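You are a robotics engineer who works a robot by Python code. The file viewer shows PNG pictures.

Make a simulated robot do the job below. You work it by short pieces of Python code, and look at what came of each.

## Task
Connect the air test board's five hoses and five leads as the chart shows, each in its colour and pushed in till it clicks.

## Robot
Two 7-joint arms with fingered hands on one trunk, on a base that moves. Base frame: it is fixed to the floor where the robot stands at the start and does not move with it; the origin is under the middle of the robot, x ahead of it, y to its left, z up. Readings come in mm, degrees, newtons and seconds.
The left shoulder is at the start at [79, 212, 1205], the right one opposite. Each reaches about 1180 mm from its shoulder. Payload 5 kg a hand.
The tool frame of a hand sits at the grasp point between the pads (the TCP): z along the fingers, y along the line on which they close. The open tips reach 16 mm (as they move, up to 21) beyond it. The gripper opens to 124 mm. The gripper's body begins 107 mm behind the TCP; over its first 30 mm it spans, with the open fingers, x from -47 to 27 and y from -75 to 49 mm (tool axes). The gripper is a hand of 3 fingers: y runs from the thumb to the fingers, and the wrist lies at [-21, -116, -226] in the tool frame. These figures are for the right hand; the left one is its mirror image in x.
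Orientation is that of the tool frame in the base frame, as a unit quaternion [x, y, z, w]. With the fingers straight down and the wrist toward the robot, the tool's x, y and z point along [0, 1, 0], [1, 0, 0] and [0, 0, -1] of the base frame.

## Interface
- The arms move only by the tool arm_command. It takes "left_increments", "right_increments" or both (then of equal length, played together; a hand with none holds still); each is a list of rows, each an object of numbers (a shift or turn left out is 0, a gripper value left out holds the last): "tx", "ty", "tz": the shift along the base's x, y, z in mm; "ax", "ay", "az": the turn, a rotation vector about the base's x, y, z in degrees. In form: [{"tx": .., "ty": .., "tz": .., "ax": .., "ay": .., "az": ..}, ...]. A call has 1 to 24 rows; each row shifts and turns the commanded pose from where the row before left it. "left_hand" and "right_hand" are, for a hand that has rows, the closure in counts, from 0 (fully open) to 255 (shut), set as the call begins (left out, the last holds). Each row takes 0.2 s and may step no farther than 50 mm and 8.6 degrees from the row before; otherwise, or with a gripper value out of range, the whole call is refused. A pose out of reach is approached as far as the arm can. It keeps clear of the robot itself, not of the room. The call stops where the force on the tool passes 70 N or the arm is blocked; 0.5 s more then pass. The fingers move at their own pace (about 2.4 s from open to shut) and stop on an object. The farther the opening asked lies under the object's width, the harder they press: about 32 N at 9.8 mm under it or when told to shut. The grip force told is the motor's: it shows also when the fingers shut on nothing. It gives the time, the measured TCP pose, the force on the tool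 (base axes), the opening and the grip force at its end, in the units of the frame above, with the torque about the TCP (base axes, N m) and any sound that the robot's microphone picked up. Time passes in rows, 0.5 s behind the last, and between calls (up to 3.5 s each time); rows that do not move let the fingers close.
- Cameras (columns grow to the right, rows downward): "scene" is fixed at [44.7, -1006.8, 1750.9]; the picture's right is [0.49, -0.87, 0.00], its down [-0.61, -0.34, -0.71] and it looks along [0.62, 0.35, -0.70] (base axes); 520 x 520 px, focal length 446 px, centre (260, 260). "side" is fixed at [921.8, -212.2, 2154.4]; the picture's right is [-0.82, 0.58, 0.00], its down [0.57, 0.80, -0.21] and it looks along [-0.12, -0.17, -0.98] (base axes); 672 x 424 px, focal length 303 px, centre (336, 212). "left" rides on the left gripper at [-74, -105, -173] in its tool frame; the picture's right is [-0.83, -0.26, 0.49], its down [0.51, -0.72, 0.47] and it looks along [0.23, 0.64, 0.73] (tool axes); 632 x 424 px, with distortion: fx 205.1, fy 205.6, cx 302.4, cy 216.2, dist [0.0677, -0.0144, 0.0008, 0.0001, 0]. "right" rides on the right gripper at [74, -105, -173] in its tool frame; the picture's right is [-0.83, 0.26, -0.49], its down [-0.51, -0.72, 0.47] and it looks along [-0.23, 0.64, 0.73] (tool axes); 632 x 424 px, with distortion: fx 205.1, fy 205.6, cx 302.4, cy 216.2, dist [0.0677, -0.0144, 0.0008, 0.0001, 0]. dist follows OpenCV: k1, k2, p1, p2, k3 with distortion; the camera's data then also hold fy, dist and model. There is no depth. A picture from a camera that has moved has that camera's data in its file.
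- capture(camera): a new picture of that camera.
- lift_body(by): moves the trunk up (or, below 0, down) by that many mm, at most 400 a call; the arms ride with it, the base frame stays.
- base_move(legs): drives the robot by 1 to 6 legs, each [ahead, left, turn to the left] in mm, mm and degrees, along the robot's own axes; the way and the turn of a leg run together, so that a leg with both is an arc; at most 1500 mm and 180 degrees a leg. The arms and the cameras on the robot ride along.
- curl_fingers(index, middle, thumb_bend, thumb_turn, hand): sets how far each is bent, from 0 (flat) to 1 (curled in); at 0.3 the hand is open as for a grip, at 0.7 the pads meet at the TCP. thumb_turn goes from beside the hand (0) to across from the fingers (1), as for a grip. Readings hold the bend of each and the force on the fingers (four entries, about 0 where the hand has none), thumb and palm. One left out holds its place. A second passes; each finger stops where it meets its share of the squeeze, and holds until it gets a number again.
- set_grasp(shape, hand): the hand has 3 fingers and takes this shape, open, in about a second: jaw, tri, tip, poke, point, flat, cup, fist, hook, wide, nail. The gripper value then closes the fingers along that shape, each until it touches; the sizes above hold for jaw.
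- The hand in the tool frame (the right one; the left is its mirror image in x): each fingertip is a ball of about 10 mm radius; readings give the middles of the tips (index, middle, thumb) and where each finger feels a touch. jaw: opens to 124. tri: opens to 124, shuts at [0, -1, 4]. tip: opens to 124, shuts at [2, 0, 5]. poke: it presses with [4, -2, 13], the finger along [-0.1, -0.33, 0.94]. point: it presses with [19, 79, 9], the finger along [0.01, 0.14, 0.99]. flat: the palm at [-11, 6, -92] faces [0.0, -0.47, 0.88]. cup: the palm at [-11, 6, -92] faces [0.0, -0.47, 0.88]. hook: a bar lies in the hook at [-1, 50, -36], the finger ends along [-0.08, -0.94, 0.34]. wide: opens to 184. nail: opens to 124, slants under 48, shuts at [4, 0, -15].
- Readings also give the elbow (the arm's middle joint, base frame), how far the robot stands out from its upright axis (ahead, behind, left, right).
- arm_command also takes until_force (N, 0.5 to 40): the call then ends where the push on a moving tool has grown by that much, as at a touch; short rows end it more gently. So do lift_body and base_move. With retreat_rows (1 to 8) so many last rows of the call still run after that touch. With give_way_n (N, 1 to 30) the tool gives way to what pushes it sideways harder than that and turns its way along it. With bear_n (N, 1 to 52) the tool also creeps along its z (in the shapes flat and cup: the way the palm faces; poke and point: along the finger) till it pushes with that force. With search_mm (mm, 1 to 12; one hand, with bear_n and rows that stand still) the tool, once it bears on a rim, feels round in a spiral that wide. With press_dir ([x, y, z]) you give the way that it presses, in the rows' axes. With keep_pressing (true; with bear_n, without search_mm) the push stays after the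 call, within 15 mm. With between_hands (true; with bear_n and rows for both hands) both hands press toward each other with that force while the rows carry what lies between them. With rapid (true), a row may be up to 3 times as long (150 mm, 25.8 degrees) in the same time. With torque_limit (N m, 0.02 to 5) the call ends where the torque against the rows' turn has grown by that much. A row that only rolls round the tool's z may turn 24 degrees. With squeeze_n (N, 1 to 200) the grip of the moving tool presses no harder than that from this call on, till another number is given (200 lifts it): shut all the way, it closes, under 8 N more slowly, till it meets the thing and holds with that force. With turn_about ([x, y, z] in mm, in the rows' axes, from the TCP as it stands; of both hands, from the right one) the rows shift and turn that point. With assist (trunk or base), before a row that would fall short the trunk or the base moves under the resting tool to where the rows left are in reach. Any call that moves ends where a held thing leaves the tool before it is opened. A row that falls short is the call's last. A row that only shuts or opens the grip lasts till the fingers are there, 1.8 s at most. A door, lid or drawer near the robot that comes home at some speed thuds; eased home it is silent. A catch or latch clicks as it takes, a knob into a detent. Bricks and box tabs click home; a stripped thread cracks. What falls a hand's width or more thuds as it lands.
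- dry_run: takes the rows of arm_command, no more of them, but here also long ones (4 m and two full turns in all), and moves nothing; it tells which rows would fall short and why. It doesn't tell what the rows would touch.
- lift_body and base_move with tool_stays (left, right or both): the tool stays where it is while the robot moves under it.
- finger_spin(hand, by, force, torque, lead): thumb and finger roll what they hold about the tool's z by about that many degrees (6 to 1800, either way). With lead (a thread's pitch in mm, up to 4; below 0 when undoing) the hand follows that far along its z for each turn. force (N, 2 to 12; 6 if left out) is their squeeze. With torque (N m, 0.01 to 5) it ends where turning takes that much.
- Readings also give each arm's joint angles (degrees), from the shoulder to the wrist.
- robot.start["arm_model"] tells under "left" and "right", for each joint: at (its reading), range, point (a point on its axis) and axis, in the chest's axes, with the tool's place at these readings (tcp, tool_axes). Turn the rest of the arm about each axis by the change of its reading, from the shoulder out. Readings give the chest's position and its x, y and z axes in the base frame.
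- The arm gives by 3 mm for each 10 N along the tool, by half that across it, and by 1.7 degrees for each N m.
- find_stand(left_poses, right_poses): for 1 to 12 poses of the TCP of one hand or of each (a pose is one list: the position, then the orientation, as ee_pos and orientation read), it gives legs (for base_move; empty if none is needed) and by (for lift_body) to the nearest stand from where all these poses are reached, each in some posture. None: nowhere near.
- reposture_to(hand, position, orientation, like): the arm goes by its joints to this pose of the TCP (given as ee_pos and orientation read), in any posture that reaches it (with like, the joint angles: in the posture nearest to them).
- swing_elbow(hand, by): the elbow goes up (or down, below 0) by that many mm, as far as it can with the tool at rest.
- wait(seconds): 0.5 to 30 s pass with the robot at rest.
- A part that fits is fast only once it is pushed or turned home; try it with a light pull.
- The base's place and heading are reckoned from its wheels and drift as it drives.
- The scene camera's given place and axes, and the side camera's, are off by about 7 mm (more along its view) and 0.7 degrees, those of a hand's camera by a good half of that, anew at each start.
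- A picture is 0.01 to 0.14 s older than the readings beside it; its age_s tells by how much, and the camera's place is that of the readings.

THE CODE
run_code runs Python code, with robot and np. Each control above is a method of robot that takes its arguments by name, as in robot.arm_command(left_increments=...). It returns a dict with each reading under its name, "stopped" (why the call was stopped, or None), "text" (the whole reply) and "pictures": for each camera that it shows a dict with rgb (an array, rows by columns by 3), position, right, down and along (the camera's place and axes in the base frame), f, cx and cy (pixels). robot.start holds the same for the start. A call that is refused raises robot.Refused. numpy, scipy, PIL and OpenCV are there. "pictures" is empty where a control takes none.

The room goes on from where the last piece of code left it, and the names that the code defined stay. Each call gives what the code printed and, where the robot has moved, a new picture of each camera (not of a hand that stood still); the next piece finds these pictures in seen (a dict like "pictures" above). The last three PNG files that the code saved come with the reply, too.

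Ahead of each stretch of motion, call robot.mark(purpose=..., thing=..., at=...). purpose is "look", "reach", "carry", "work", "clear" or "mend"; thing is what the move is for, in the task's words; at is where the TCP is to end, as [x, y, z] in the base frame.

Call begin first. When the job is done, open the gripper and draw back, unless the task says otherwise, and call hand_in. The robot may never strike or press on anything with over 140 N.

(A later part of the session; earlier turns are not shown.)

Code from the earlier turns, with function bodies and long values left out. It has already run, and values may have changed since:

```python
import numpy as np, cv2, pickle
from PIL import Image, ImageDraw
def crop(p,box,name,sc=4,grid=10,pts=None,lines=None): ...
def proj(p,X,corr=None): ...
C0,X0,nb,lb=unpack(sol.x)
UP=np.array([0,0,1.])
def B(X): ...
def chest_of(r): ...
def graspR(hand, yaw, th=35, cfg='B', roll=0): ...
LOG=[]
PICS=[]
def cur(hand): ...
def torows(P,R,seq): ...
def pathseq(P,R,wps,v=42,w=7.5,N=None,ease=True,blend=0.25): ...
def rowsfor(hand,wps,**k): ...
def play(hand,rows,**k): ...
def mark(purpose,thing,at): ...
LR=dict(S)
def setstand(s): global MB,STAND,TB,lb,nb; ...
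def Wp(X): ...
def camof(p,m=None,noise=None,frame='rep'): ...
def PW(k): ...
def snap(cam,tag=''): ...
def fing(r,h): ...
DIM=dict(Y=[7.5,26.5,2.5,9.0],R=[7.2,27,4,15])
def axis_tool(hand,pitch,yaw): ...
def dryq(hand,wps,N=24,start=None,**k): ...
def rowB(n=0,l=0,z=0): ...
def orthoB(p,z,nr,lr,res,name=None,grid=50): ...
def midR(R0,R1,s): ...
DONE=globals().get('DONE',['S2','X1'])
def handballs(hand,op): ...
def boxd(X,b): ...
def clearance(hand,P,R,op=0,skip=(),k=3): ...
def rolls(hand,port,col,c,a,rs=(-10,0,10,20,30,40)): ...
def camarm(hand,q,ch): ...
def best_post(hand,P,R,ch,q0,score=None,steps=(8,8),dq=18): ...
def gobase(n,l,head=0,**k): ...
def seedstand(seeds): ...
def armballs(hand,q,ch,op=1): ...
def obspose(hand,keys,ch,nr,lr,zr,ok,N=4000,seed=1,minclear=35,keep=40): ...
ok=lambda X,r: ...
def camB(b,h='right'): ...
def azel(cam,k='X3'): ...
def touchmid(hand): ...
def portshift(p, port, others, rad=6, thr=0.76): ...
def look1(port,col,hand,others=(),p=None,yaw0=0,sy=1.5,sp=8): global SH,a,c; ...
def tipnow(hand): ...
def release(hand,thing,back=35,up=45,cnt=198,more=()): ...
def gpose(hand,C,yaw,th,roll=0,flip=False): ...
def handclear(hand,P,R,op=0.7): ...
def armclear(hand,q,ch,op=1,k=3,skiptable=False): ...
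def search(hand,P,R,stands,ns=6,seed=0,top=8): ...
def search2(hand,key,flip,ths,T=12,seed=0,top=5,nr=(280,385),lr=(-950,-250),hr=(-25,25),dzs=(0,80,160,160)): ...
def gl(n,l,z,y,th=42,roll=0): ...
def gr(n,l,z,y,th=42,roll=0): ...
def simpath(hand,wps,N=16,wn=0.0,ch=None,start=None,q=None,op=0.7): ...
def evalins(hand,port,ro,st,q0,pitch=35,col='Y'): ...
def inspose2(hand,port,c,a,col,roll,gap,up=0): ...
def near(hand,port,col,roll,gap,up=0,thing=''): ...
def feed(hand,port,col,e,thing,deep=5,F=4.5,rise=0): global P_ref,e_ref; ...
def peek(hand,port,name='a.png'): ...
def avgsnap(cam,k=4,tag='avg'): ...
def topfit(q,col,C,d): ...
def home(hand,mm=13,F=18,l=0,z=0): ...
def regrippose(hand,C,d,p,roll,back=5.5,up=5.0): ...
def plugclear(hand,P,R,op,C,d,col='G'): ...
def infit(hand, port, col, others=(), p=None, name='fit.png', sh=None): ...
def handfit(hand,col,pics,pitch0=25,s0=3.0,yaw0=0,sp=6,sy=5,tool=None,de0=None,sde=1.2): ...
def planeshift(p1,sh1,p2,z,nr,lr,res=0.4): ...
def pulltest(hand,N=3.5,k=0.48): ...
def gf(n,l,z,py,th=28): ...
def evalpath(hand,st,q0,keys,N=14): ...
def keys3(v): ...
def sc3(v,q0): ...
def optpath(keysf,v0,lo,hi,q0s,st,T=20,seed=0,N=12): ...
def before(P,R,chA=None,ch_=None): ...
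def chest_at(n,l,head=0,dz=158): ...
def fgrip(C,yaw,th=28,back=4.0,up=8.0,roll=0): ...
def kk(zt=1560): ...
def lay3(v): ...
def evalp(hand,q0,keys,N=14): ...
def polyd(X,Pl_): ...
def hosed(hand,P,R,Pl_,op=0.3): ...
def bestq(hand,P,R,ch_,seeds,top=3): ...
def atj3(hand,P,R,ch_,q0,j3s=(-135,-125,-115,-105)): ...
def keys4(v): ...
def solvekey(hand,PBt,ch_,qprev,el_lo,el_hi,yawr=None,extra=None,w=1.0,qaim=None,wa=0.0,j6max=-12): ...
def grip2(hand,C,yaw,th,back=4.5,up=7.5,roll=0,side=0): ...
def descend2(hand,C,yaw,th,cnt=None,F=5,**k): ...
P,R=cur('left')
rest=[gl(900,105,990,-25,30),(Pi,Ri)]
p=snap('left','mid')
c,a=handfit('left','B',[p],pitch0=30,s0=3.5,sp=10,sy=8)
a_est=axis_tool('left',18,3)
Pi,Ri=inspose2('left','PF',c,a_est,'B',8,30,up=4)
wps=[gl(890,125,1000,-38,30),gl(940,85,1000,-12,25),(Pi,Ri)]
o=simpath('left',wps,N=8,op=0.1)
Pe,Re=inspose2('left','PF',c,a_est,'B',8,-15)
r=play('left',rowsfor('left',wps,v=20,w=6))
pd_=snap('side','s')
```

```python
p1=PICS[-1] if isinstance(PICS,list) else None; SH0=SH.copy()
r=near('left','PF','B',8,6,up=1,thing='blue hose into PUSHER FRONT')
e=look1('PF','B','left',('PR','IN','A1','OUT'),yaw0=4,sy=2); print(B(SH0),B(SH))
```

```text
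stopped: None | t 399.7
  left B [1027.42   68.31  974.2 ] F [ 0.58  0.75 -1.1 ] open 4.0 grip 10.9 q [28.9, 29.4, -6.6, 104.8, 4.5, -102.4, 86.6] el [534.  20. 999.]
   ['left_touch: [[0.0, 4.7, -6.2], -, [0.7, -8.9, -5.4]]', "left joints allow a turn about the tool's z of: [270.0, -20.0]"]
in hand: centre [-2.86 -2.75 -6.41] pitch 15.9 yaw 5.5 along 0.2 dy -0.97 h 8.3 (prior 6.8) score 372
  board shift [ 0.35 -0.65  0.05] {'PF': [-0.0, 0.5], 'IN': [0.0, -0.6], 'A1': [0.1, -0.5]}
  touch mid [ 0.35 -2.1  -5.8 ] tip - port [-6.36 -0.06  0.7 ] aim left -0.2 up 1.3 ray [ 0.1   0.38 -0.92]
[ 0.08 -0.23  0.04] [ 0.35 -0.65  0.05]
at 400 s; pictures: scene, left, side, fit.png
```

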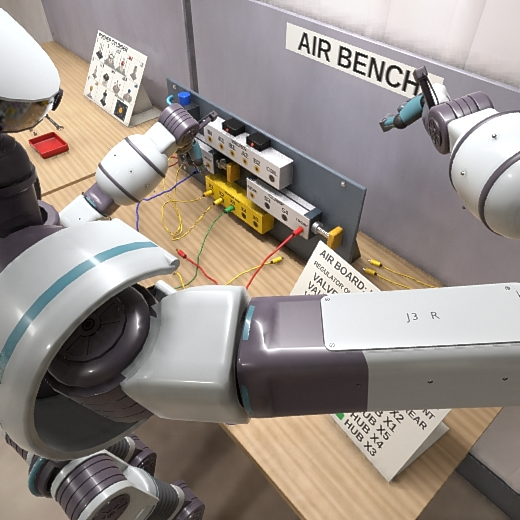

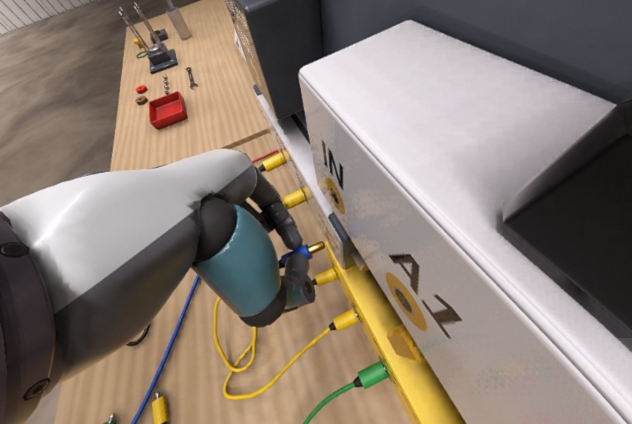

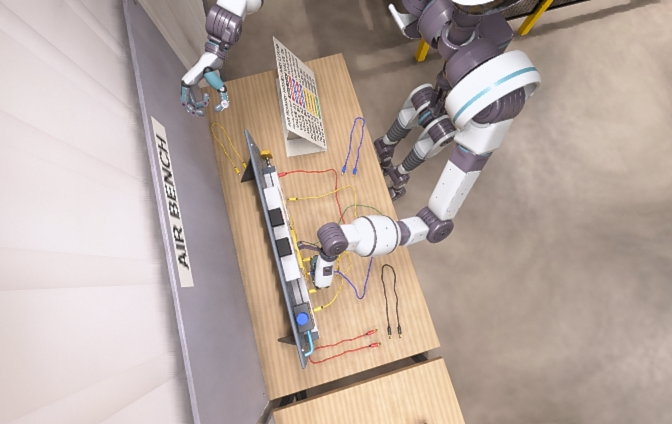

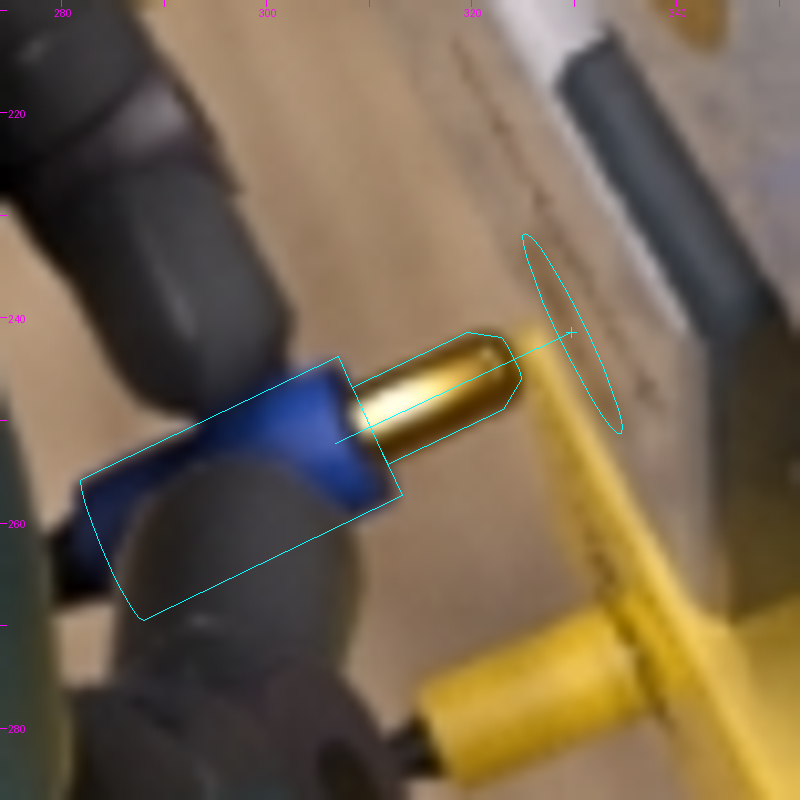

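```python
print(clearance('left',*inspose2('left','PF',c,a,'B',8,-16,1),0,k=5))
r=feed('left','PF','B',e,'blue hose into PUSHER FRONT',deep=9,F=4); fing(r,'left'); peek('left','PF')
```

```text
[(-1.5, 'pusher', 'index'), (8.0, 'S2', 'index'), (18.8, 'sol', 'cam'), (19.6, 'valves', 'palm'), (32.4, 'reg', 'index')]
stopped: stopped in row 7 (left hand): the force on the tool changed by as much as was asked; the commanded pose now lies on the row's line, as far along as the tool got | t 401.7
  left B [1035.04   69.32  972.3 ] F [-0.93  1.36 -0.5 ] open 4.0 grip 14.4 q [29.6, 29.1, -6.9, 103.7, 4.2, -101.9, 86.5] el [ 538.   16. 1001.]
   ['left_touch: [[0.2, 6.0, -6.7], -, [-0.1, -8.9, -5.6]]', "left joints allow a turn about the tool's z of: [270.0, -20.0]", "stopped in row 7 (left hand): the force on the tool changed by as much as was asked; the commanded pose now lies on the row's line, as far along as the tool got"]
  tip at [ 1.26  0.95 -1.2 ]
  tips [[-6.1, 12.3, -12.5], [14.2, -2.1, -71.1], [-3.2, -15.9, -15.6]] ff [14.2, 0.0, 0.0, 0.1, 13.8, 0.0] bend [0.74, 1.0, 0.5, 1.0] mom [-0.01 -0.04 -0.01]
at 402 s; pictures: scene, left, side, a.png
```

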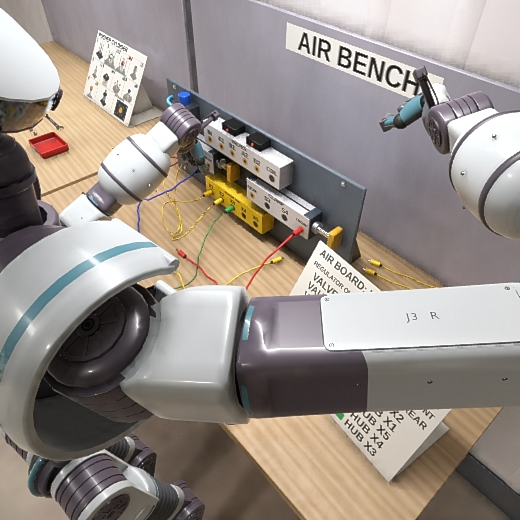

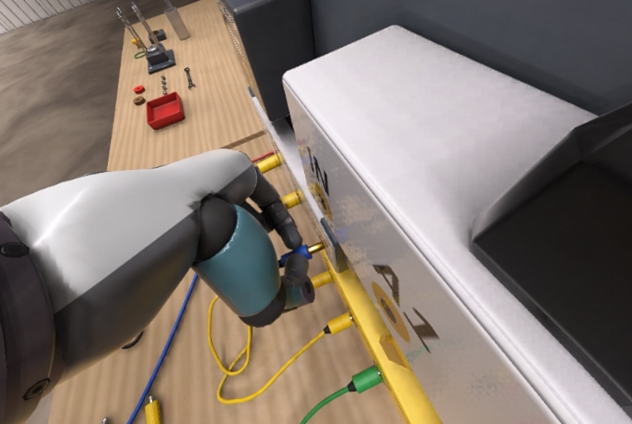

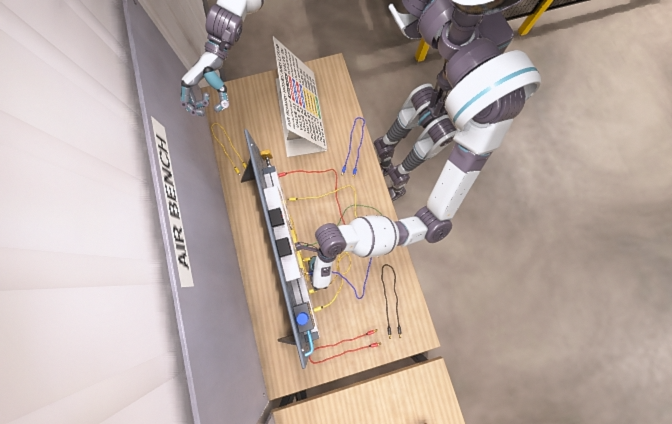

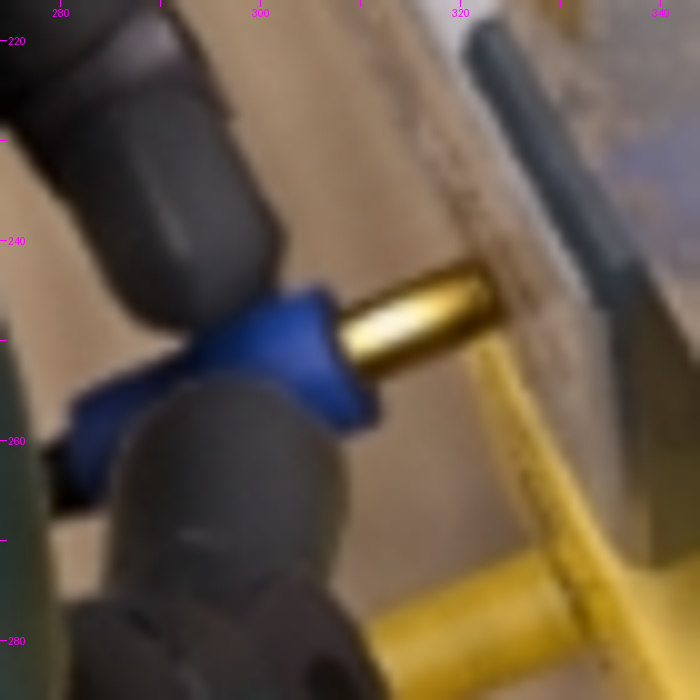

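```python
SH1=SH.copy(); p=avgsnap('left',3,'PFin')
e=look1('PF','B','left',('PR','IN','A1','OUT'),p=p,yaw0=5,sy=2)
print(LR['left_force'],B(LR['left_force']))
ps=avgsnap('scene',3,'s'); u=proj(camof(ps),PW('PF')); crop(ps,(u[0]-25,u[1]-25,u[0]+25,u[1]+25),'a.png',14,pts=[u])
```

```text
in hand: centre [-2.34 -2.5  -6.31] pitch 16.5 yaw 4.8 along -0.0 dy -0.69 h 8.1 (prior 6.8) score 356
  board shift [ 0.9  -0.06 -0.33] {'IN': [0.1, 0.0], 'A1': [-0.0, -0.0]}
  touch mid [ 0.05 -1.45 -6.15] tip - port [ 0.27  0.25 -1.32] aim left -1.0 up 0.9 ray [ 0.09  0.38 -0.92]
[-0.4, 1.6, -0.5] [-0.93  1.36 -0.5 ]
at 402 s; pictures: fit.png, a.png
```

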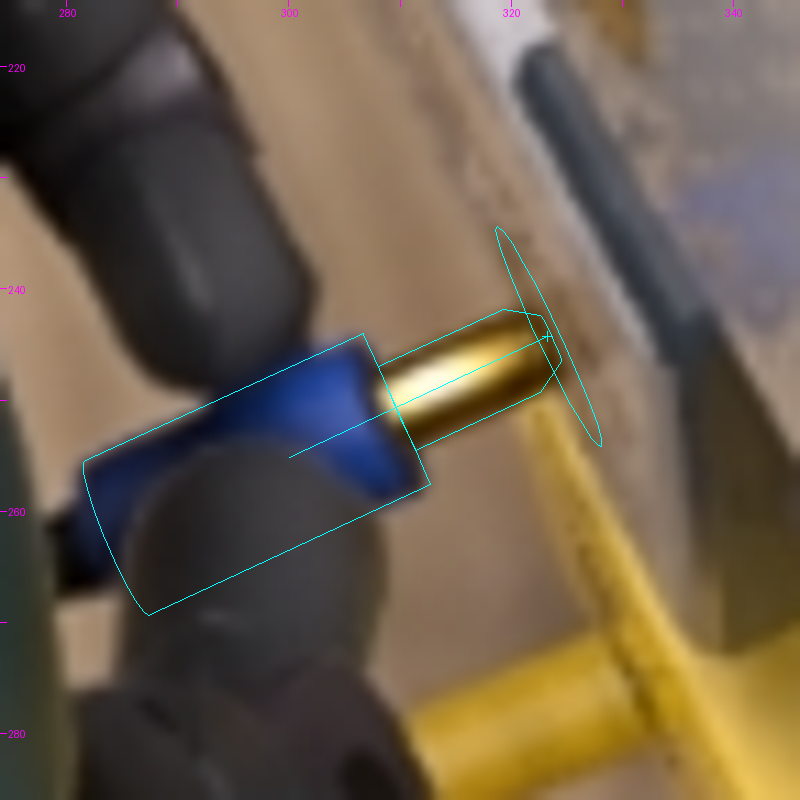

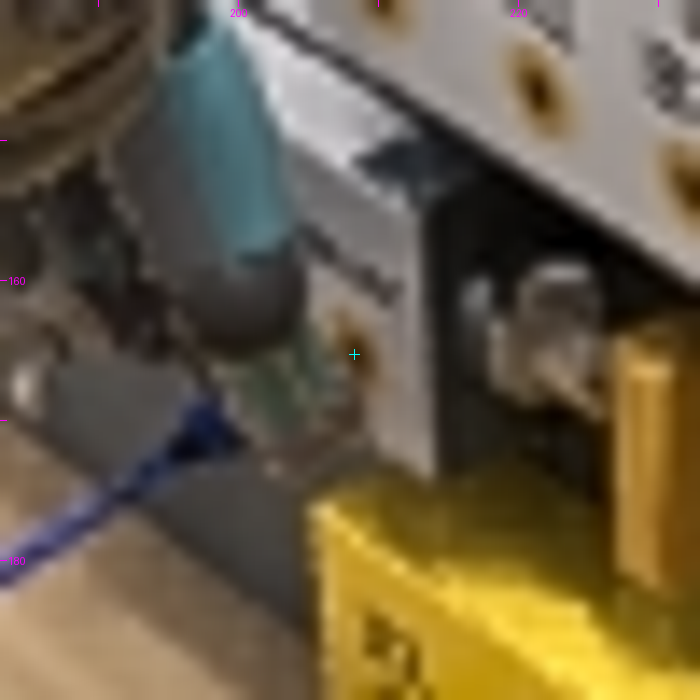

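```python
P_ref,e_ref=cur('left')[0].copy(),np.array(e)
r=play('left',[rowB(0.3,0.1,0.7),rowB(0.6,0.1,0.6)]+[rowB(1.2)]*6,until_force=6); print(tipnow('left')); fing(r,'left'); peek('left','PF')
```

```text
stopped: stopped in row 4 (left hand): the force on the tool changed by as much as was asked; the commanded pose now lies on the row's line, as far along as the tool got | t 403.1
  left B [1037.34   69.75  973.7 ] F [-0.32 -0.86 -1.  ] open 3.4 grip 23.1 q [29.8, 29.0, -6.9, 103.6, 4.1, -102.0, 86.4] el [ 538.   18. 1001.]
   ['left_touch: [[-0.1, 6.3, -5.7], -, [2.6, -8.5, -4.6]]', "left joints allow a turn about the tool's z of: [270.0, -20.0]", "stopped in row 4 (left hand): the force on the tool changed by as much as was asked; the commanded pose now lies on the row's line, as far along as the tool got"]
[2.56 0.67 0.08]
  tips [[-6.1, 12.3, -12.5], [14.2, -2.1, -71.1], [-3.2, -15.9, -15.6]] ff [21.8, 0.0, 0.0, 0.1, 21.5, 0.0] bend [0.74, 1.0, 0.5, 1.0] mom [-0.03 -0.    0.01]
at 403 s; pictures: scene, side, a.png
```

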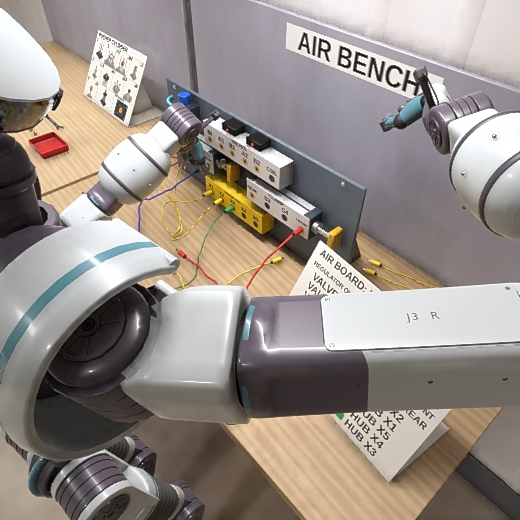

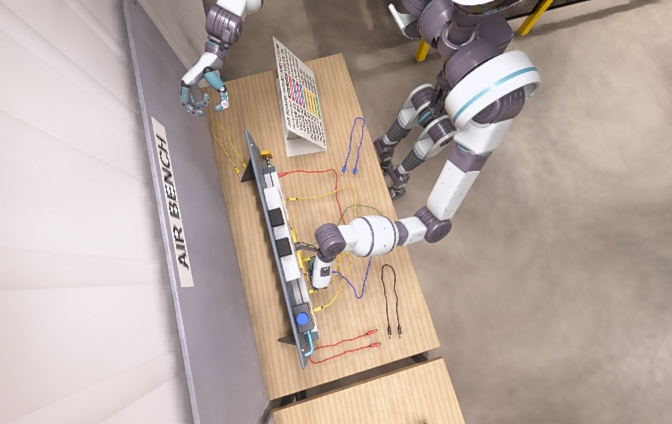

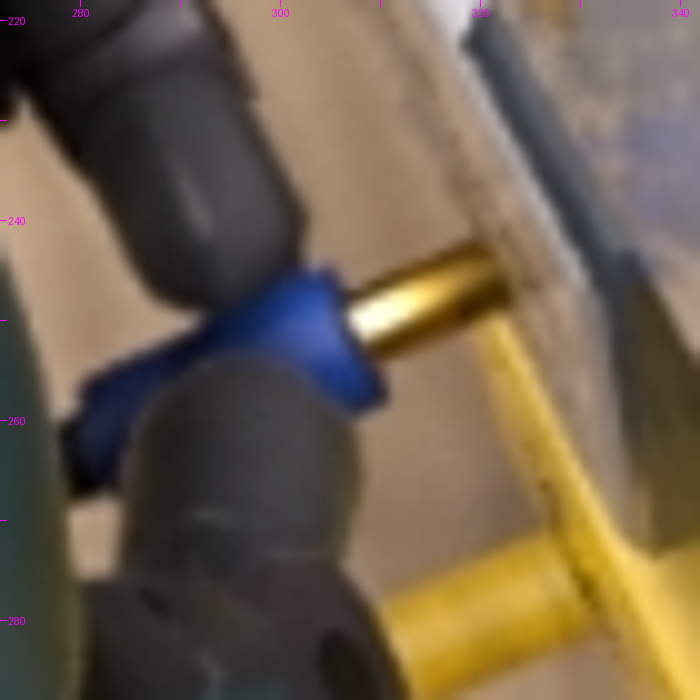

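```python
p=avgsnap('left',4,'PFin')
e=look1('PF','B','left',('PR','IN','A1','OUT'),p=p,yaw0=5,sy=3,sp=12)
p0_=[x for x in (PICS if isinstance(PICS,list) else PICS.values()) if isinstance(x,dict) and x.get('cam')=='left'][-12:]
print([x.get('tag') for x in p0_])
ims=[np.array(crop(x,(272,232,332,276),None,8,grid=1000)) for x in p0_[-7:]]
ims=ims[-6:]; Image.fromarray(np.vstack([np.hstack(ims[:3]),np.hstack(ims[3:6])])).save('a.png')
```

```text
in hand: centre [-2.19 -2.31 -7.19] pitch 17.3 yaw 3.5 along -0.3 dy -0.49 h 7.3 (prior 6.8) score 363
  board shift [2.54 0.05 0.26] {'IN': [0.1, -0.1], 'A1': [-0.0, 0.0]}
  touch mid [ 1.25 -1.1  -5.15] tip - port [ 0.52  0.14 -0.1 ] aim left -2.5 up 0.2 ray [ 0.09  0.38 -0.92]
['afterCF', 'st5', 'hover', 'pre', 'shut', 'mid', 'PF', 'PF', 'PFin', 'PFin', 'PFin', 'PFin']
at 403 s; pictures: fit.png, a.png
```

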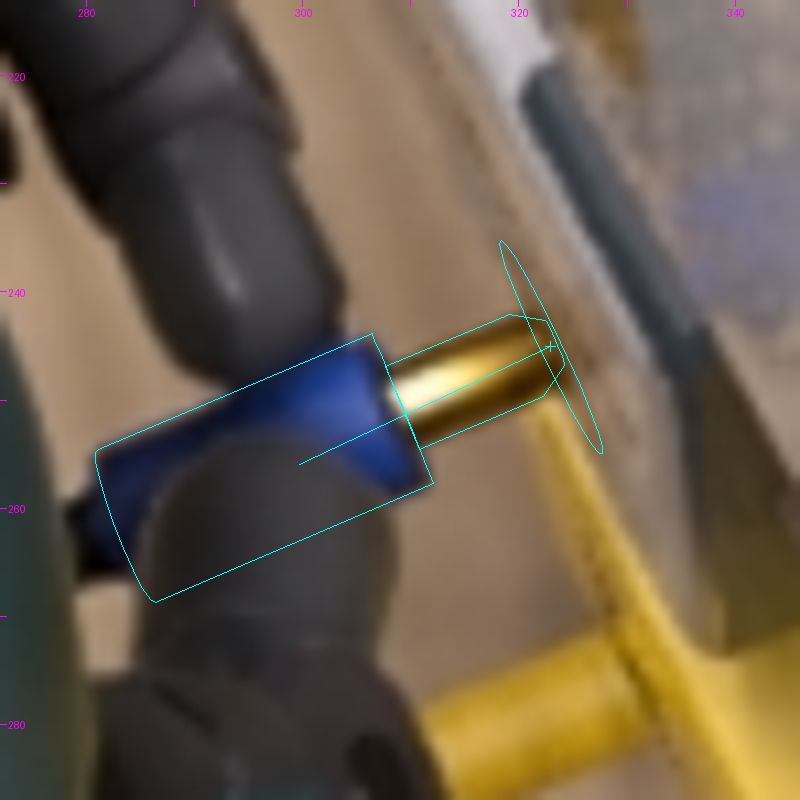

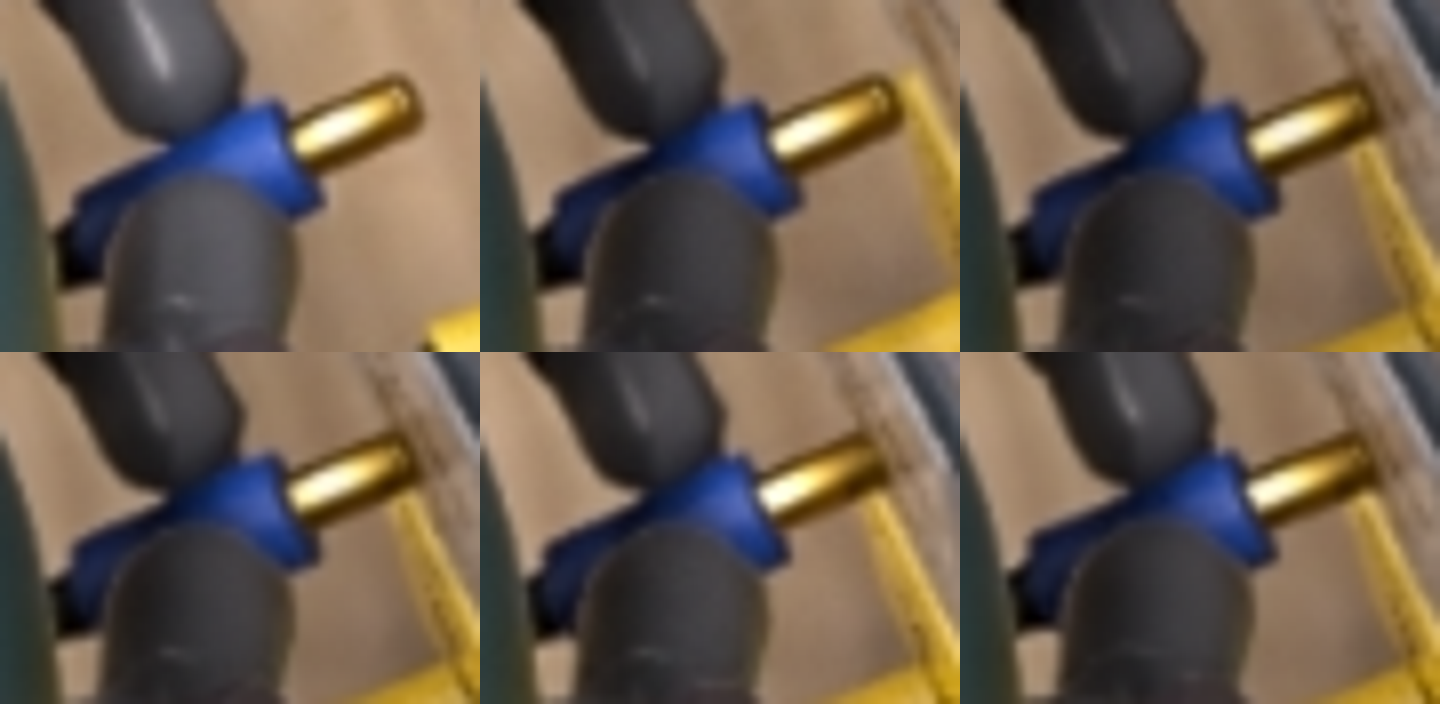

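```python
P_ref,e_ref=cur('left')[0].copy(),np.array(e)
r=play('left',[rowB(0.6,-0.7,0),rowB(0.8,-0.7,0)]+[rowB(1.2)]*6,until_force=10); print(tipnow('left')); fing(r,'left'); peek('left','PF')
```

```text
stopped: stopped in row 8 (left hand): the force on the tool changed by as much as was asked; the commanded pose now lies on the row's line, as far along as the tool got | t 405.5
  left B [1037.07   68.47  976.4 ] F [-5.87  0.6   2.3 ] open 0.0 grip 22.9 q [30.1, 28.5, -6.8, 103.3, 3.5, -102.0, 87.1] el [541.  14. 998.]
   ['left_touch: [[-33.4, 44.3, -38.9], -, -]', "left joints allow a turn about the tool's z of: [270.0, -20.0]", 'heard: thud', "stopped in row 8 (left hand): the force on the tool changed by as much as was asked; the commanded pose now lies on the row's line, as far along as the tool got"]
[ 0.25 -1.13  2.6 ]
  tips [[-12.1, 4.6, -17.0], [14.2, -2.1, -71.1], [-2.6, -7.5, -19.3]] ff [6.4, 0.0, 0.0, 0.0, 0.1, 0.1] bend [0.77, 1.0, 0.54, 1.0] mom [ 0.07 -0.23  0.26]
at 405 s; pictures: scene, left, side, a.png
```

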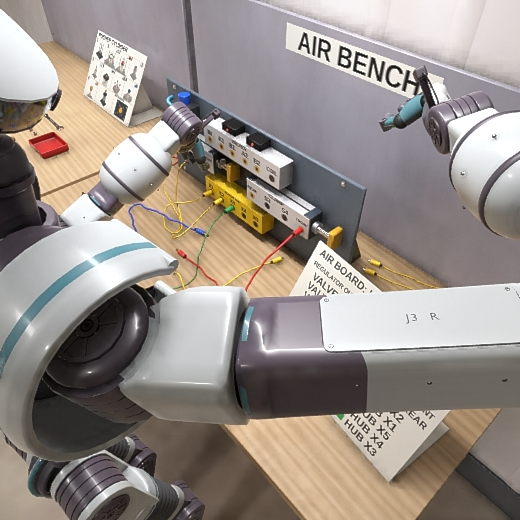

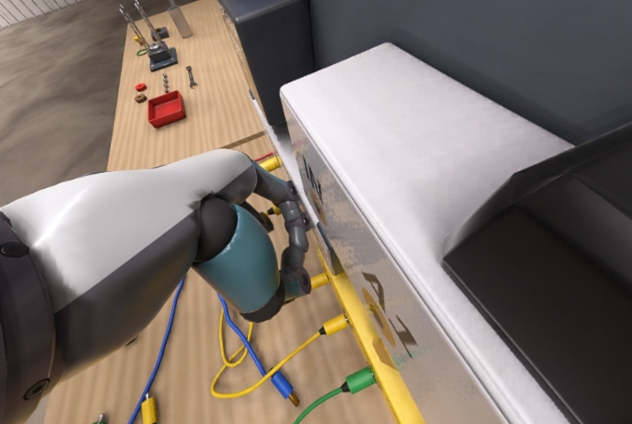

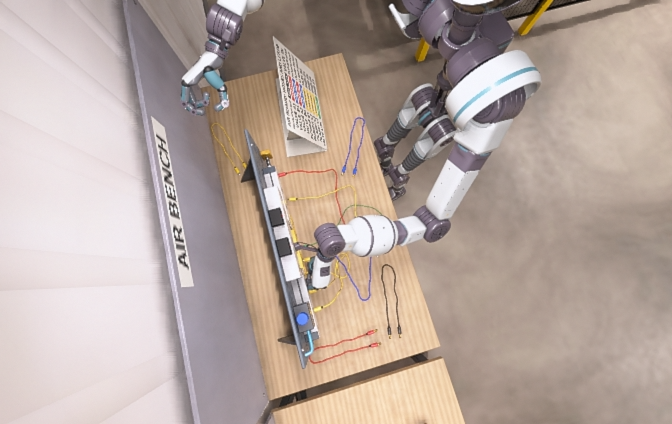

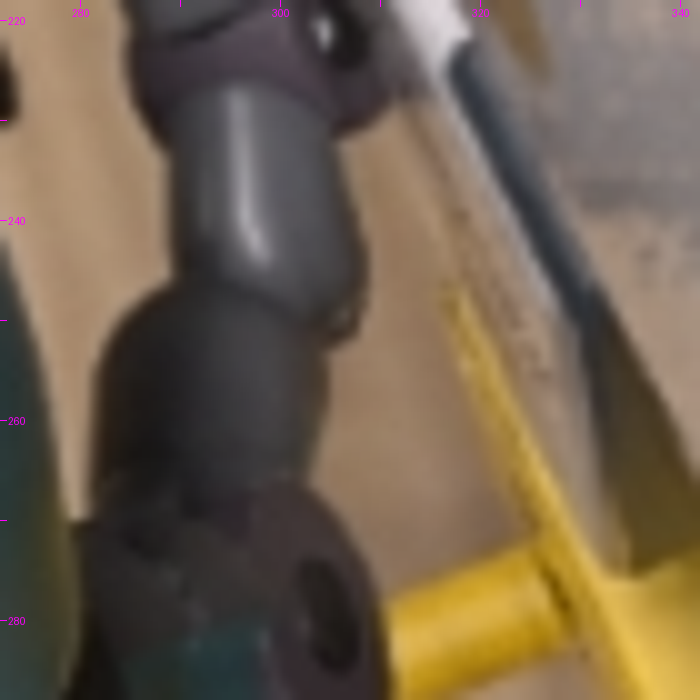

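```python
P,R=cur('left')
mark('mend','blue hose (dropped plug)',Wp([900,20,990]))
wps=[(P-nb*25,R),(Wp([900,30,990]),midR(R,graspR('left',-40,35),0.7))]
print(dryq('left',wps))
r=play('left',[rowB(-4),rowB(-8)]+torows(P-nb*12,R,pathseq(P-nb*12,R,wps,v=24,w=6)),left_hand=198)
pd_=avgsnap('side',3,'s'); orthoB(pd_,825,(600,1150),(-300,400),0.7,'a.png',50)
pl=snap('left','drop'); orthoB(pl,826,(780,1100),(-200,200),0.4,'b.png',50)
```

```text
every row is in reach
stopped: None | t 408.0
  left B [915.18  26.15 989.3 ] F [-0.84  0.54 -0.5 ] open 27.4 grip 0.1 q [3.8, 35.4, 7.3, 126.7, 19.0, -81.8, 75.3] el [352.  50. 987.]
   ["left joints allow a turn about the tool's z of: [70.0, -40.0]"]
at 408 s; pictures: scene, left, side, a.png, b.png
```

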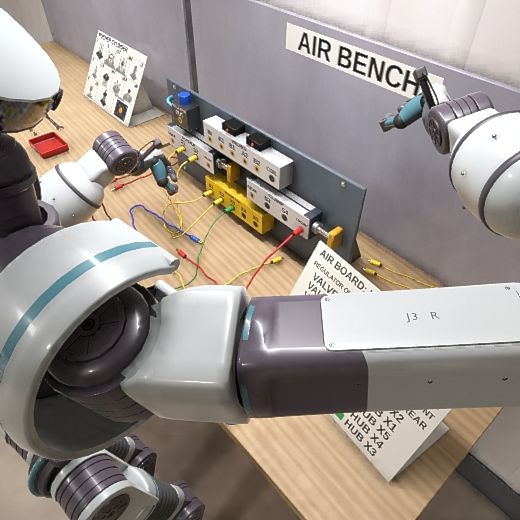

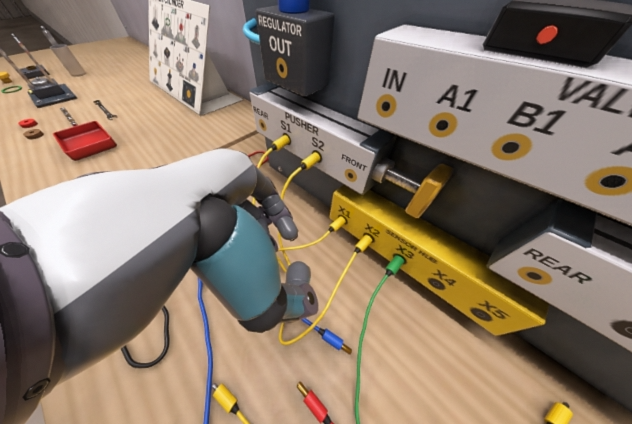

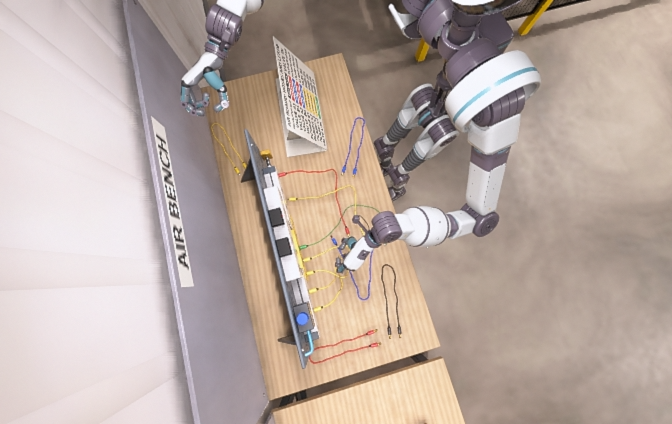

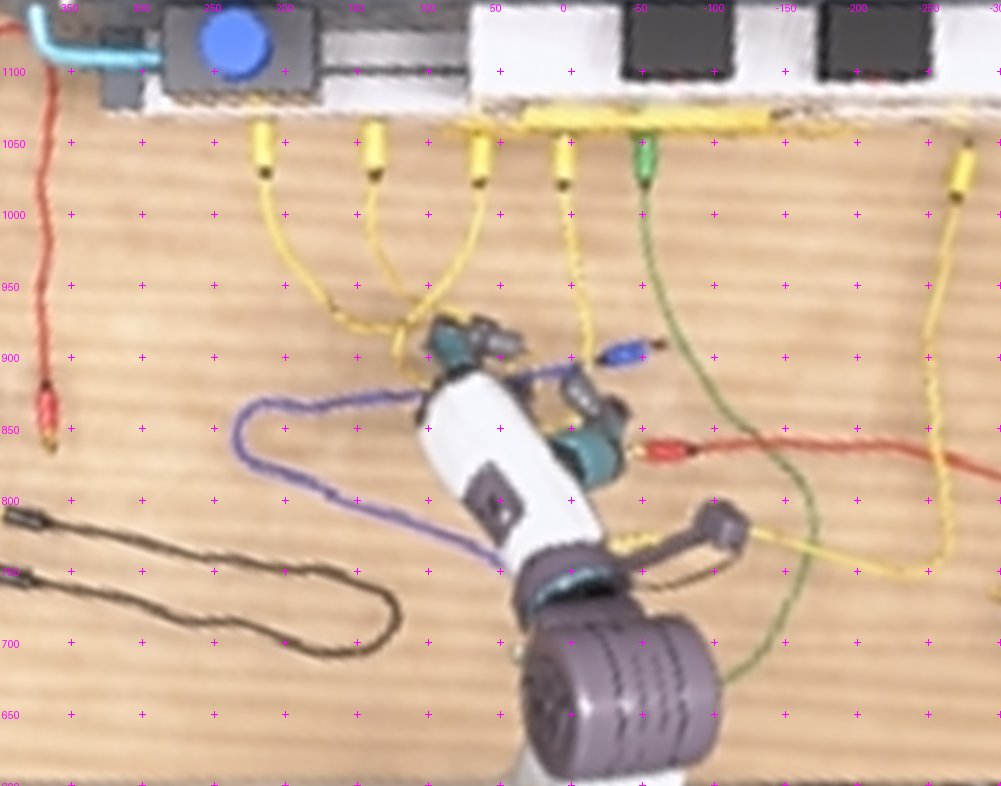

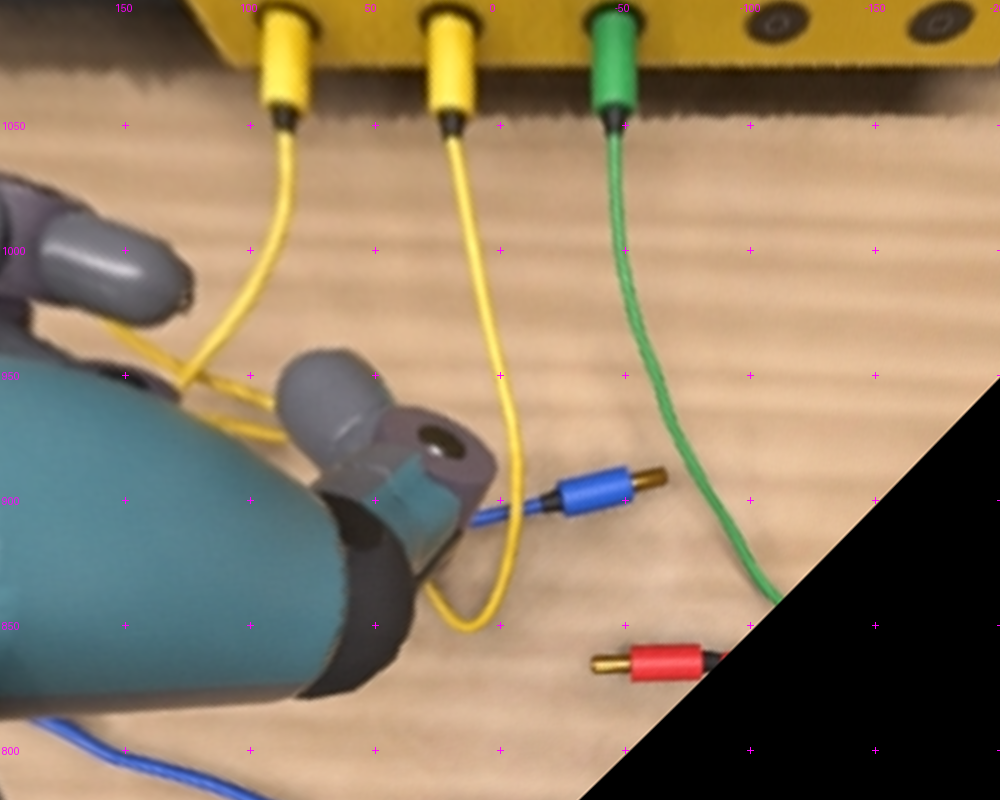

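```python
print(type(PICS),len(PICS),PICS[-1].keys())
for i,x in enumerate(PICS):
    if x.get('cam') in('left','right') and any(k in str(x.get('tag')) for k in ('CF','X3','X2','X1','S1','S2','PF')): print(i,x['cam'],x['tag'],x.get('stand'),np.round(x['tool'][0],1))
for i,r_ in enumerate(LOG):
    t=r_.get('left_touch')
    if t and isinstance(t[0],(list,tuple)) and isinstance(t[2],(list,tuple)): print(i,r_.get('clock'),np.round(r_['left_ee_pos'],1),np.round(B(r_['left_force']),1),np.round((np.array(t[0])+t[2])/2,1),round(np.linalg.norm(np.array(t[0])-t[2]),1),r_['left_opening'],r_['left_grip_force'],'snap' if 'heard: snap' in r_['text'] else '','STOP' if r_['stopped'] else '')
```

```text
<class 'list'> 215 dict_keys(['position', 'right', 'down', 'along', 'f', 'cx', 'cy', 'fy', 'dist', 'model', 'age_s', 'rgb', 'cam', 'tag', 'stand', 'tool', 'tips'])
25 right preS2 2 [ 989.4 -197.5  975.1]
27 right preS2b 2 [ 989.7 -197.   974.7]
28 right S2-4 2 [1011.  -205.3  973.6]
29 left S2-4 2 [1200.6   54.8 1008.4]
30 right S2 2 [1019.2 -208.2  974.1]
31 left S2 2 [1200.8   54.9 1008.2]
32 right S2 push 2 [1026.6 -210.   974.7]
33 left S2 push 2 [1200.6   55.8 1008.5]
34 right S2 sq 2 [1026.8 -210.1  974.9]
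35 left S2 sq 2 [1200.8   56.  1008.4]
36 right S2 sq 2 [1030.7 -210.8  974.8]
37 left S2 sq 2 [1200.7   56.1 1008.6]
38 left S2 pull 2 [1201.5   55.5 1008.4]
39 right S2 pull 2 [1029.7 -208.8  975.6]
40 right after S2 2 [ 969.8 -209.7 1012.5]
41 left after S2 2 [1201.1   55.3 1008.6]
47 right X1 2 [ 969.7 -264.5  872.1]
48 left X1 2 [1200.    55.5 1007.3]
49 right X1 2 [ 982.9 -269.8  874.8]
50 left X1 2 [1201.9   55.7 1008.3]
51 right X1 2 [ 990.5 -272.2  875.6]
52 left X1 2 [1201.8   55.7 1008.5]
53 right X1 push 2 [1000.5 -274.9  876.6]
54 left X1 push 2 [1201.2   56.3 1008.5]
55 right X1 push 2 [1003.8 -276.5  876.7]
56 left X1 push 2 [1200.2   54.9 1008.9]
57 right after X1 2 [1003.1 -276.   875.8]
60 right after X1 2 [ 925.8 -269.5  935.3]
67 right S1 2 [1018.5 -135.9  973.9]
68 left S1 2 [1201.1   55.1 1007.4]
69 right S1 2 [1031.  -141.   976.1]
70 left S1 2 [1201.2   54.9 1007.2]
71 right S1 2 [1041.2 -142.8  972.7]
72 left S1 2 [1201.5   55.1 1007.7]
73 right S1 push 2 [1048.8 -145.7  974.3]
74 left S1 push 2 [1201.    55.3 1008.1]
75 right after S1 2 [1046.3 -145.4  974.4]
79 right after S1 2 [ 978.6 -126.6 1018.9]
95 left X2 3 [ 947.4 -336.7  874.9]
96 left X2b 3 [ 975.2 -345.   873.9]
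98 left afterX2 3 [ 899.4 -318.9  919.9]
119 left X3 4 [ 934.3 -392.1  870.4]
120 left X3 4 [ 946.3 -397.   871.5]
121 left X3in 4 [ 952.  -398.1  870.5]
122 left X3 4 [ 951.3 -400.5  874.5]
125 left X3in 4 [ 955.9 -399.9  876.4]
126 left X3in 4 [ 959.7 -401.5  872.8]
133 left X3 4 [ 960.2 -399.6  860.3]
134 left X3 4 [ 954.1 -396.7  871.5]
135 left X3in 4 [ 958.  -398.7  872.8]
136 left X3in 4 [ 958.9 -399.9  872. ]
137 left X3in 4 [ 958.9 -399.9  872. ]
138 left X3in 4 [ 963.5 -401.2  873.7]
139 left X3in 4 [ 963.5 -401.2  873.7]
140 left X3in 4 [ 966.3 -403.6  872.2]
141 left X3in 4 [ 964.  -404.2  872.2]
142 left afterX3 4 [ 886.6 -383.7  918.8]
163 left CF 4 [ 821.8 -670.2  972.2]
164 left CF 4 [ 842.  -676.   972.8]
165 right CF 4 [  363.6 -1120.1  1317.5]
166 left CFin 4 [ 850.6 -682.1  973. ]
167 left CFin 4 [ 856.  -683.1  974.6]
168 left CFin 4 [ 863.5 -685.7  975.3]
171 left afterCF 4 [ 775.1 -637.8 1027.7]
204 left PF 5 [ 966.4 -283.4  972.2]
206 left PF 5 [ 987.3 -292.4  974.2]
207 left PFin 5 [ 994.8 -294.1  972.3]
208 left PFin 5 [ 994.8 -294.1  972.3]
210 left PFin 5 [ 997.1 -294.5  973.7]
211 left PFin 5 [ 997.1 -294.5  973.7]
212 left PFin 5 [ 996.4 -295.6  976.4]
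59 169.6 [ 613.6 -370.   822. ] [0.3 0.3 0.3] [-0.6 -3.  -7.2] 13.4 6.8 5.1  
60 176.7 [ 947.4 -336.7  874.9] [-0.3 -0.6  0.5] [-3.4 -2.2 -6.2] 14.7 3.2 11.7  
61 180.0 [ 975.2 -345.   873.9] [-0.4  0.3 -1.3] [-1.4 -1.6 -5.8] 15.1 2.9 26.1  STOP
62 182.3 [ 981.6 -349.1  875.7] [-11.9  -0.1  -0.8] [ 0.  -2.5 -6.4] 14.0 3.3 32.4 snap 
63 184.7 [ 977.7 -347.4  872.7] [7.5 0.1 0.6] [-2.7 -1.7 -6.5] 13.3 1.9 32.3  
67 198.5 [ 716.1 -478.4  821.6] [ 0.1 -1.   0.9] [ 0.  -3.  -8.1] 14.7 5.8 4.1  
68 201.6 [ 579.2 -662.9  925.8] [-0.1  1.6 -0.5] [-1.1 -2.7 -6.6] 14.5 4.6 11.2  
69 205.7 [ 509.  -828.1  924.5] [ 0.2  0.5 -0.9] [-0.3 -3.2 -6.4] 14.7 4.6 11.7  
70 209.7 [ 457.6 -900.6  934.4] [0.2 0.7 0.4] [-0.7 -2.8 -6.2] 13.5 4.0 11.4  
71 212.2 [ 458.8 -900.1 1089.4] [ 0.9 -0.6  0.7] [-0.6 -3.1 -6.1] 13.7 4.0 11.8  
72 217.3 [ 658.5 -181.6 1387.7] [-0.1 -0.  -1.8] [-4.6 -2.4 -6. ] 15.4 3.6 11.3  
73 223.3 [ 869.7 -373.   924.1] [-0.2  0.2 -0.7] [-0.1 -2.5 -6.1] 14.5 1.9 11.1  
74 225.2 [ 934.3 -392.1  870.4] [-0.   0.1 -0.5] [ 0.  -2.4 -5.8] 14.5 2.4 11.6  
75 226.3 [ 946.3 -397.   871.5] [ 0.4  0.6 -1.4] [-0.2 -3.  -6.8] 14.8 2.4 12.0  
76 228.2 [ 952.  -398.1  870.5] [ 0.  -0.1 -0.4] [ 0.2 -1.8 -6.2] 13.8 2.5 18.1  STOP
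77 229.1 [ 951.3 -400.5  874.5] [ 0.5 -0.3 -0.5] [ 0.3 -2.3 -6. ] 14.7 3.0 11.6  
78 231.3 [ 955.9 -399.9  876.4] [0.2 1.4 0.7] [ 0.  -2.  -6.8] 14.8 3.2 19.7  STOP
82 238.5 [ 960.2 -399.6  860.3] [0.1 1.  0.1] [ -3.7  -2.  -11.9] 15.1 5.9 12.2  
83 240.6 [ 954.1 -396.7  871.5] [0.1 0.7 0. ] [ -3.2  -1.8 -10.4] 14.3 4.4 8.8  
84 242.1 [ 958.  -398.7  872.8] [-6.8 -1.7 -0.5] [-4.3 -1.8 -8.6] 14.4 3.9 31.7  
85 243.9 [ 958.9 -399.9  872. ] [-4.7 -0.   0.7] [-3.8 -2.  -9.6] 13.7 3.9 31.9  STOP
86 246.4 [ 963.5 -401.2  873.7] [-20.3  -0.9   0.1] [-1.2 -1.2 -9.5] 13.4 4.7 31.9  
87 247.8 [ 966.3 -403.6  872.2] [-9.2  6.9  1.5] [ -1.4  -0.8 -10.3] 13.7 4.3 32.3 snap 
88 249.5 [ 964.  -404.2  872.2] [3.8 3.3 1.1] [ -2.7  -1.2 -10.2] 13.6 3.9 32.2  
93 264.0 [ 818.3 -446.5  821. ] [0.2 0.4 1.4] [-0.9 -3.4 -6. ] 14.6 4.4 11.0  
94 265.9 [ 782.6 -504.2  823.8] [0.9 0.8 5.3] [-0.2 -3.3 -5.9] 15.6 3.5 10.7  
95 267.7 [ 730.4 -505.4  821.9] [ 1.2 -0.1  3.1] [ 0.  -3.2 -5.4] 13.3 3.5 10.8  
97 271.8 [ 725.4 -514.8  818.7] [-0.4  0.  -0.2] [ -3.3  -2.8 -12.2] 15.5 7.2 7.2  
98 275.1 [ 564.8 -735.6  930.8] [-0.4  0.  -0.4] [ -3.4  -2.6 -11. ] 13.1 4.4 12.1  
99 279.4 [ 701.2 -339.2 1383.8] [ 0.7 -0.4 -0.7] [-7.  -1.7 -7.7] 14.1 3.1 14.3  
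102 289.0 [ 748.9 -430.6  825. ] [-0.6  0.7  0.2] [-0.2 -3.1 -7.6] 15.1 5.0 5.5  
103 292.3 [ 821.8 -670.2  972.2] [-0.6 -0.3 -0.8] [-2.  -2.2 -7.4] 14.4 3.8 10.8  
104 294.5 [ 842.  -676.   972.8] [ 0.   1.1 -0.8] [-1.5 -1.6 -7. ] 14.8 3.5 10.3  
105 298.1 [ 850.6 -682.1  973. ] [0.4 1.6 0.4] [-3.2 -1.8 -6.1] 13.9 2.4 20.4  STOP
106 300.1 [ 856.  -683.1  974.6] [-8.5 -0.1 -1. ] [ 0.1 -2.  -6. ] 14.4 1.3 31.4  
107 302.2 [ 863.5 -685.7  975.3] [-16.5   0.5   2.6] [-0.2 -2.1 -5.8] 14.6 1.6 32.6 snap 
108 304.2 [ 862.4 -685.7  975.6] [7.2 2.1 3. ] [-1.5 -1.1 -7.2] 13.2 1.1 32.7  
134 390.9 [ 852.8 -147.   821.4] [ 0.4 -0.   2.2] [-1.  -2.1 -6.5] 13.7 6.1 11.2  
135 394.4 [ 859.6 -162.5  958. ] [-0.3  0.3 -0.4] [ 0.4 -2.4 -5.2] 15.1 4.4 10.9  
136 398.3 [ 966.4 -283.4  972.2] [-0.3  0.9 -0.5] [ 0.5 -1.4 -5.4] 13.5 4.0 10.1  
137 399.7 [ 987.3 -292.4  974.2] [ 0.6  0.7 -1.1] [ 0.4 -2.1 -5.8] 13.6 4.0 10.9  
138 401.7 [ 994.8 -294.1  972.3] [-0.9  1.4 -0.5] [ 0.  -1.5 -6.2] 14.9 4.0 14.4  STOP
139 403.1 [ 997.1 -294.5  973.7] [-0.3 -0.9 -1. ] [ 1.2 -1.1 -5.2] 15.1 3.4 23.1  STOP
at 408 s; pictures: none, as the robot has not moved
```

```python
def refit(i,port,col,others,pitch0=22,yaw0=0):
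    x=PICS[i]; hand=x['cam']; S_=STAND; setstand(x['stand']); D0=list(DONE); DONE[:]=[]
    try:
        P,R=x['tool']; c_,a_=handfit(hand,col,[x],pitch0=pitch0,s0=3,yaw0=yaw0,sp=8,sy=3,tool=(P,R))
        sh=portshift(x,others[0],others[1:]) if others else np.zeros(3)
        Ct=B(P+R@c_-PW(port)-sh); d=B(R@a_); t=-Ct[0]/d[0]
        print(i,port,'axis at face',np.round((Ct+t*d)[1:],1),'centre',np.round(Ct,1),'depth %.1f'%(DIM[col][1]/2+DIM[col][3]-t),'aim',np.round(np.degrees(np.arcsin(d[1:])),1))
    finally: setstand(S_); DONE[:]=D0
for i in (164,166,167,168): refit(i,'CF','R',('S4','S3','COIL'))
```

```text
in hand: centre [-2.25 -1.35 -4.84] pitch 21.4 yaw -4.0 along 2.1 dy -1.66 h 10.1 (prior 6.8) score 420
  board shift [-0.96 -0.15 -0.3 ] {'COIL': [-0.1, 0.0]}
164 CF axis at face [ 3.1 -3.2] centre [-33.7   1.9  -2.8] depth -5.2 aim [ 2.2 -0.6]
in hand: centre [-1.32 -1.32 -4.75] pitch 21.0 yaw -2.8 along 1.2 dy -1.72 h 10.5 (prior 6.8) score 336
  no ports
166 CF axis at face [ 0.3 -3.6] centre [-25.3  -1.2  -3.3] depth 3.1 aim [ 3.6 -0.7]
in hand: centre [-11.03   1.2   -7.58] pitch 17.1 yaw -0.7 along 8.9 dy 0.86 h 5.0 (prior 6.8) score 183
  no ports
167 CF axis at face [6.3 3.4] centre [-12.2   4.9   3. ] depth 16.2 aim [6.6 2.3]
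in hand: centre [ 0.01  0.01 -8.4 ] pitch 16.7 yaw 5.7 along -1.9 dy -0.24 h 7.5 (prior 6.8) score 212
  no ports
168 CF axis at face [5.1 1.5] centre [-14.7   1.7   1.4] depth 13.5 aim [12.8  0.5]
at 408 s; pictures: fit.png
```

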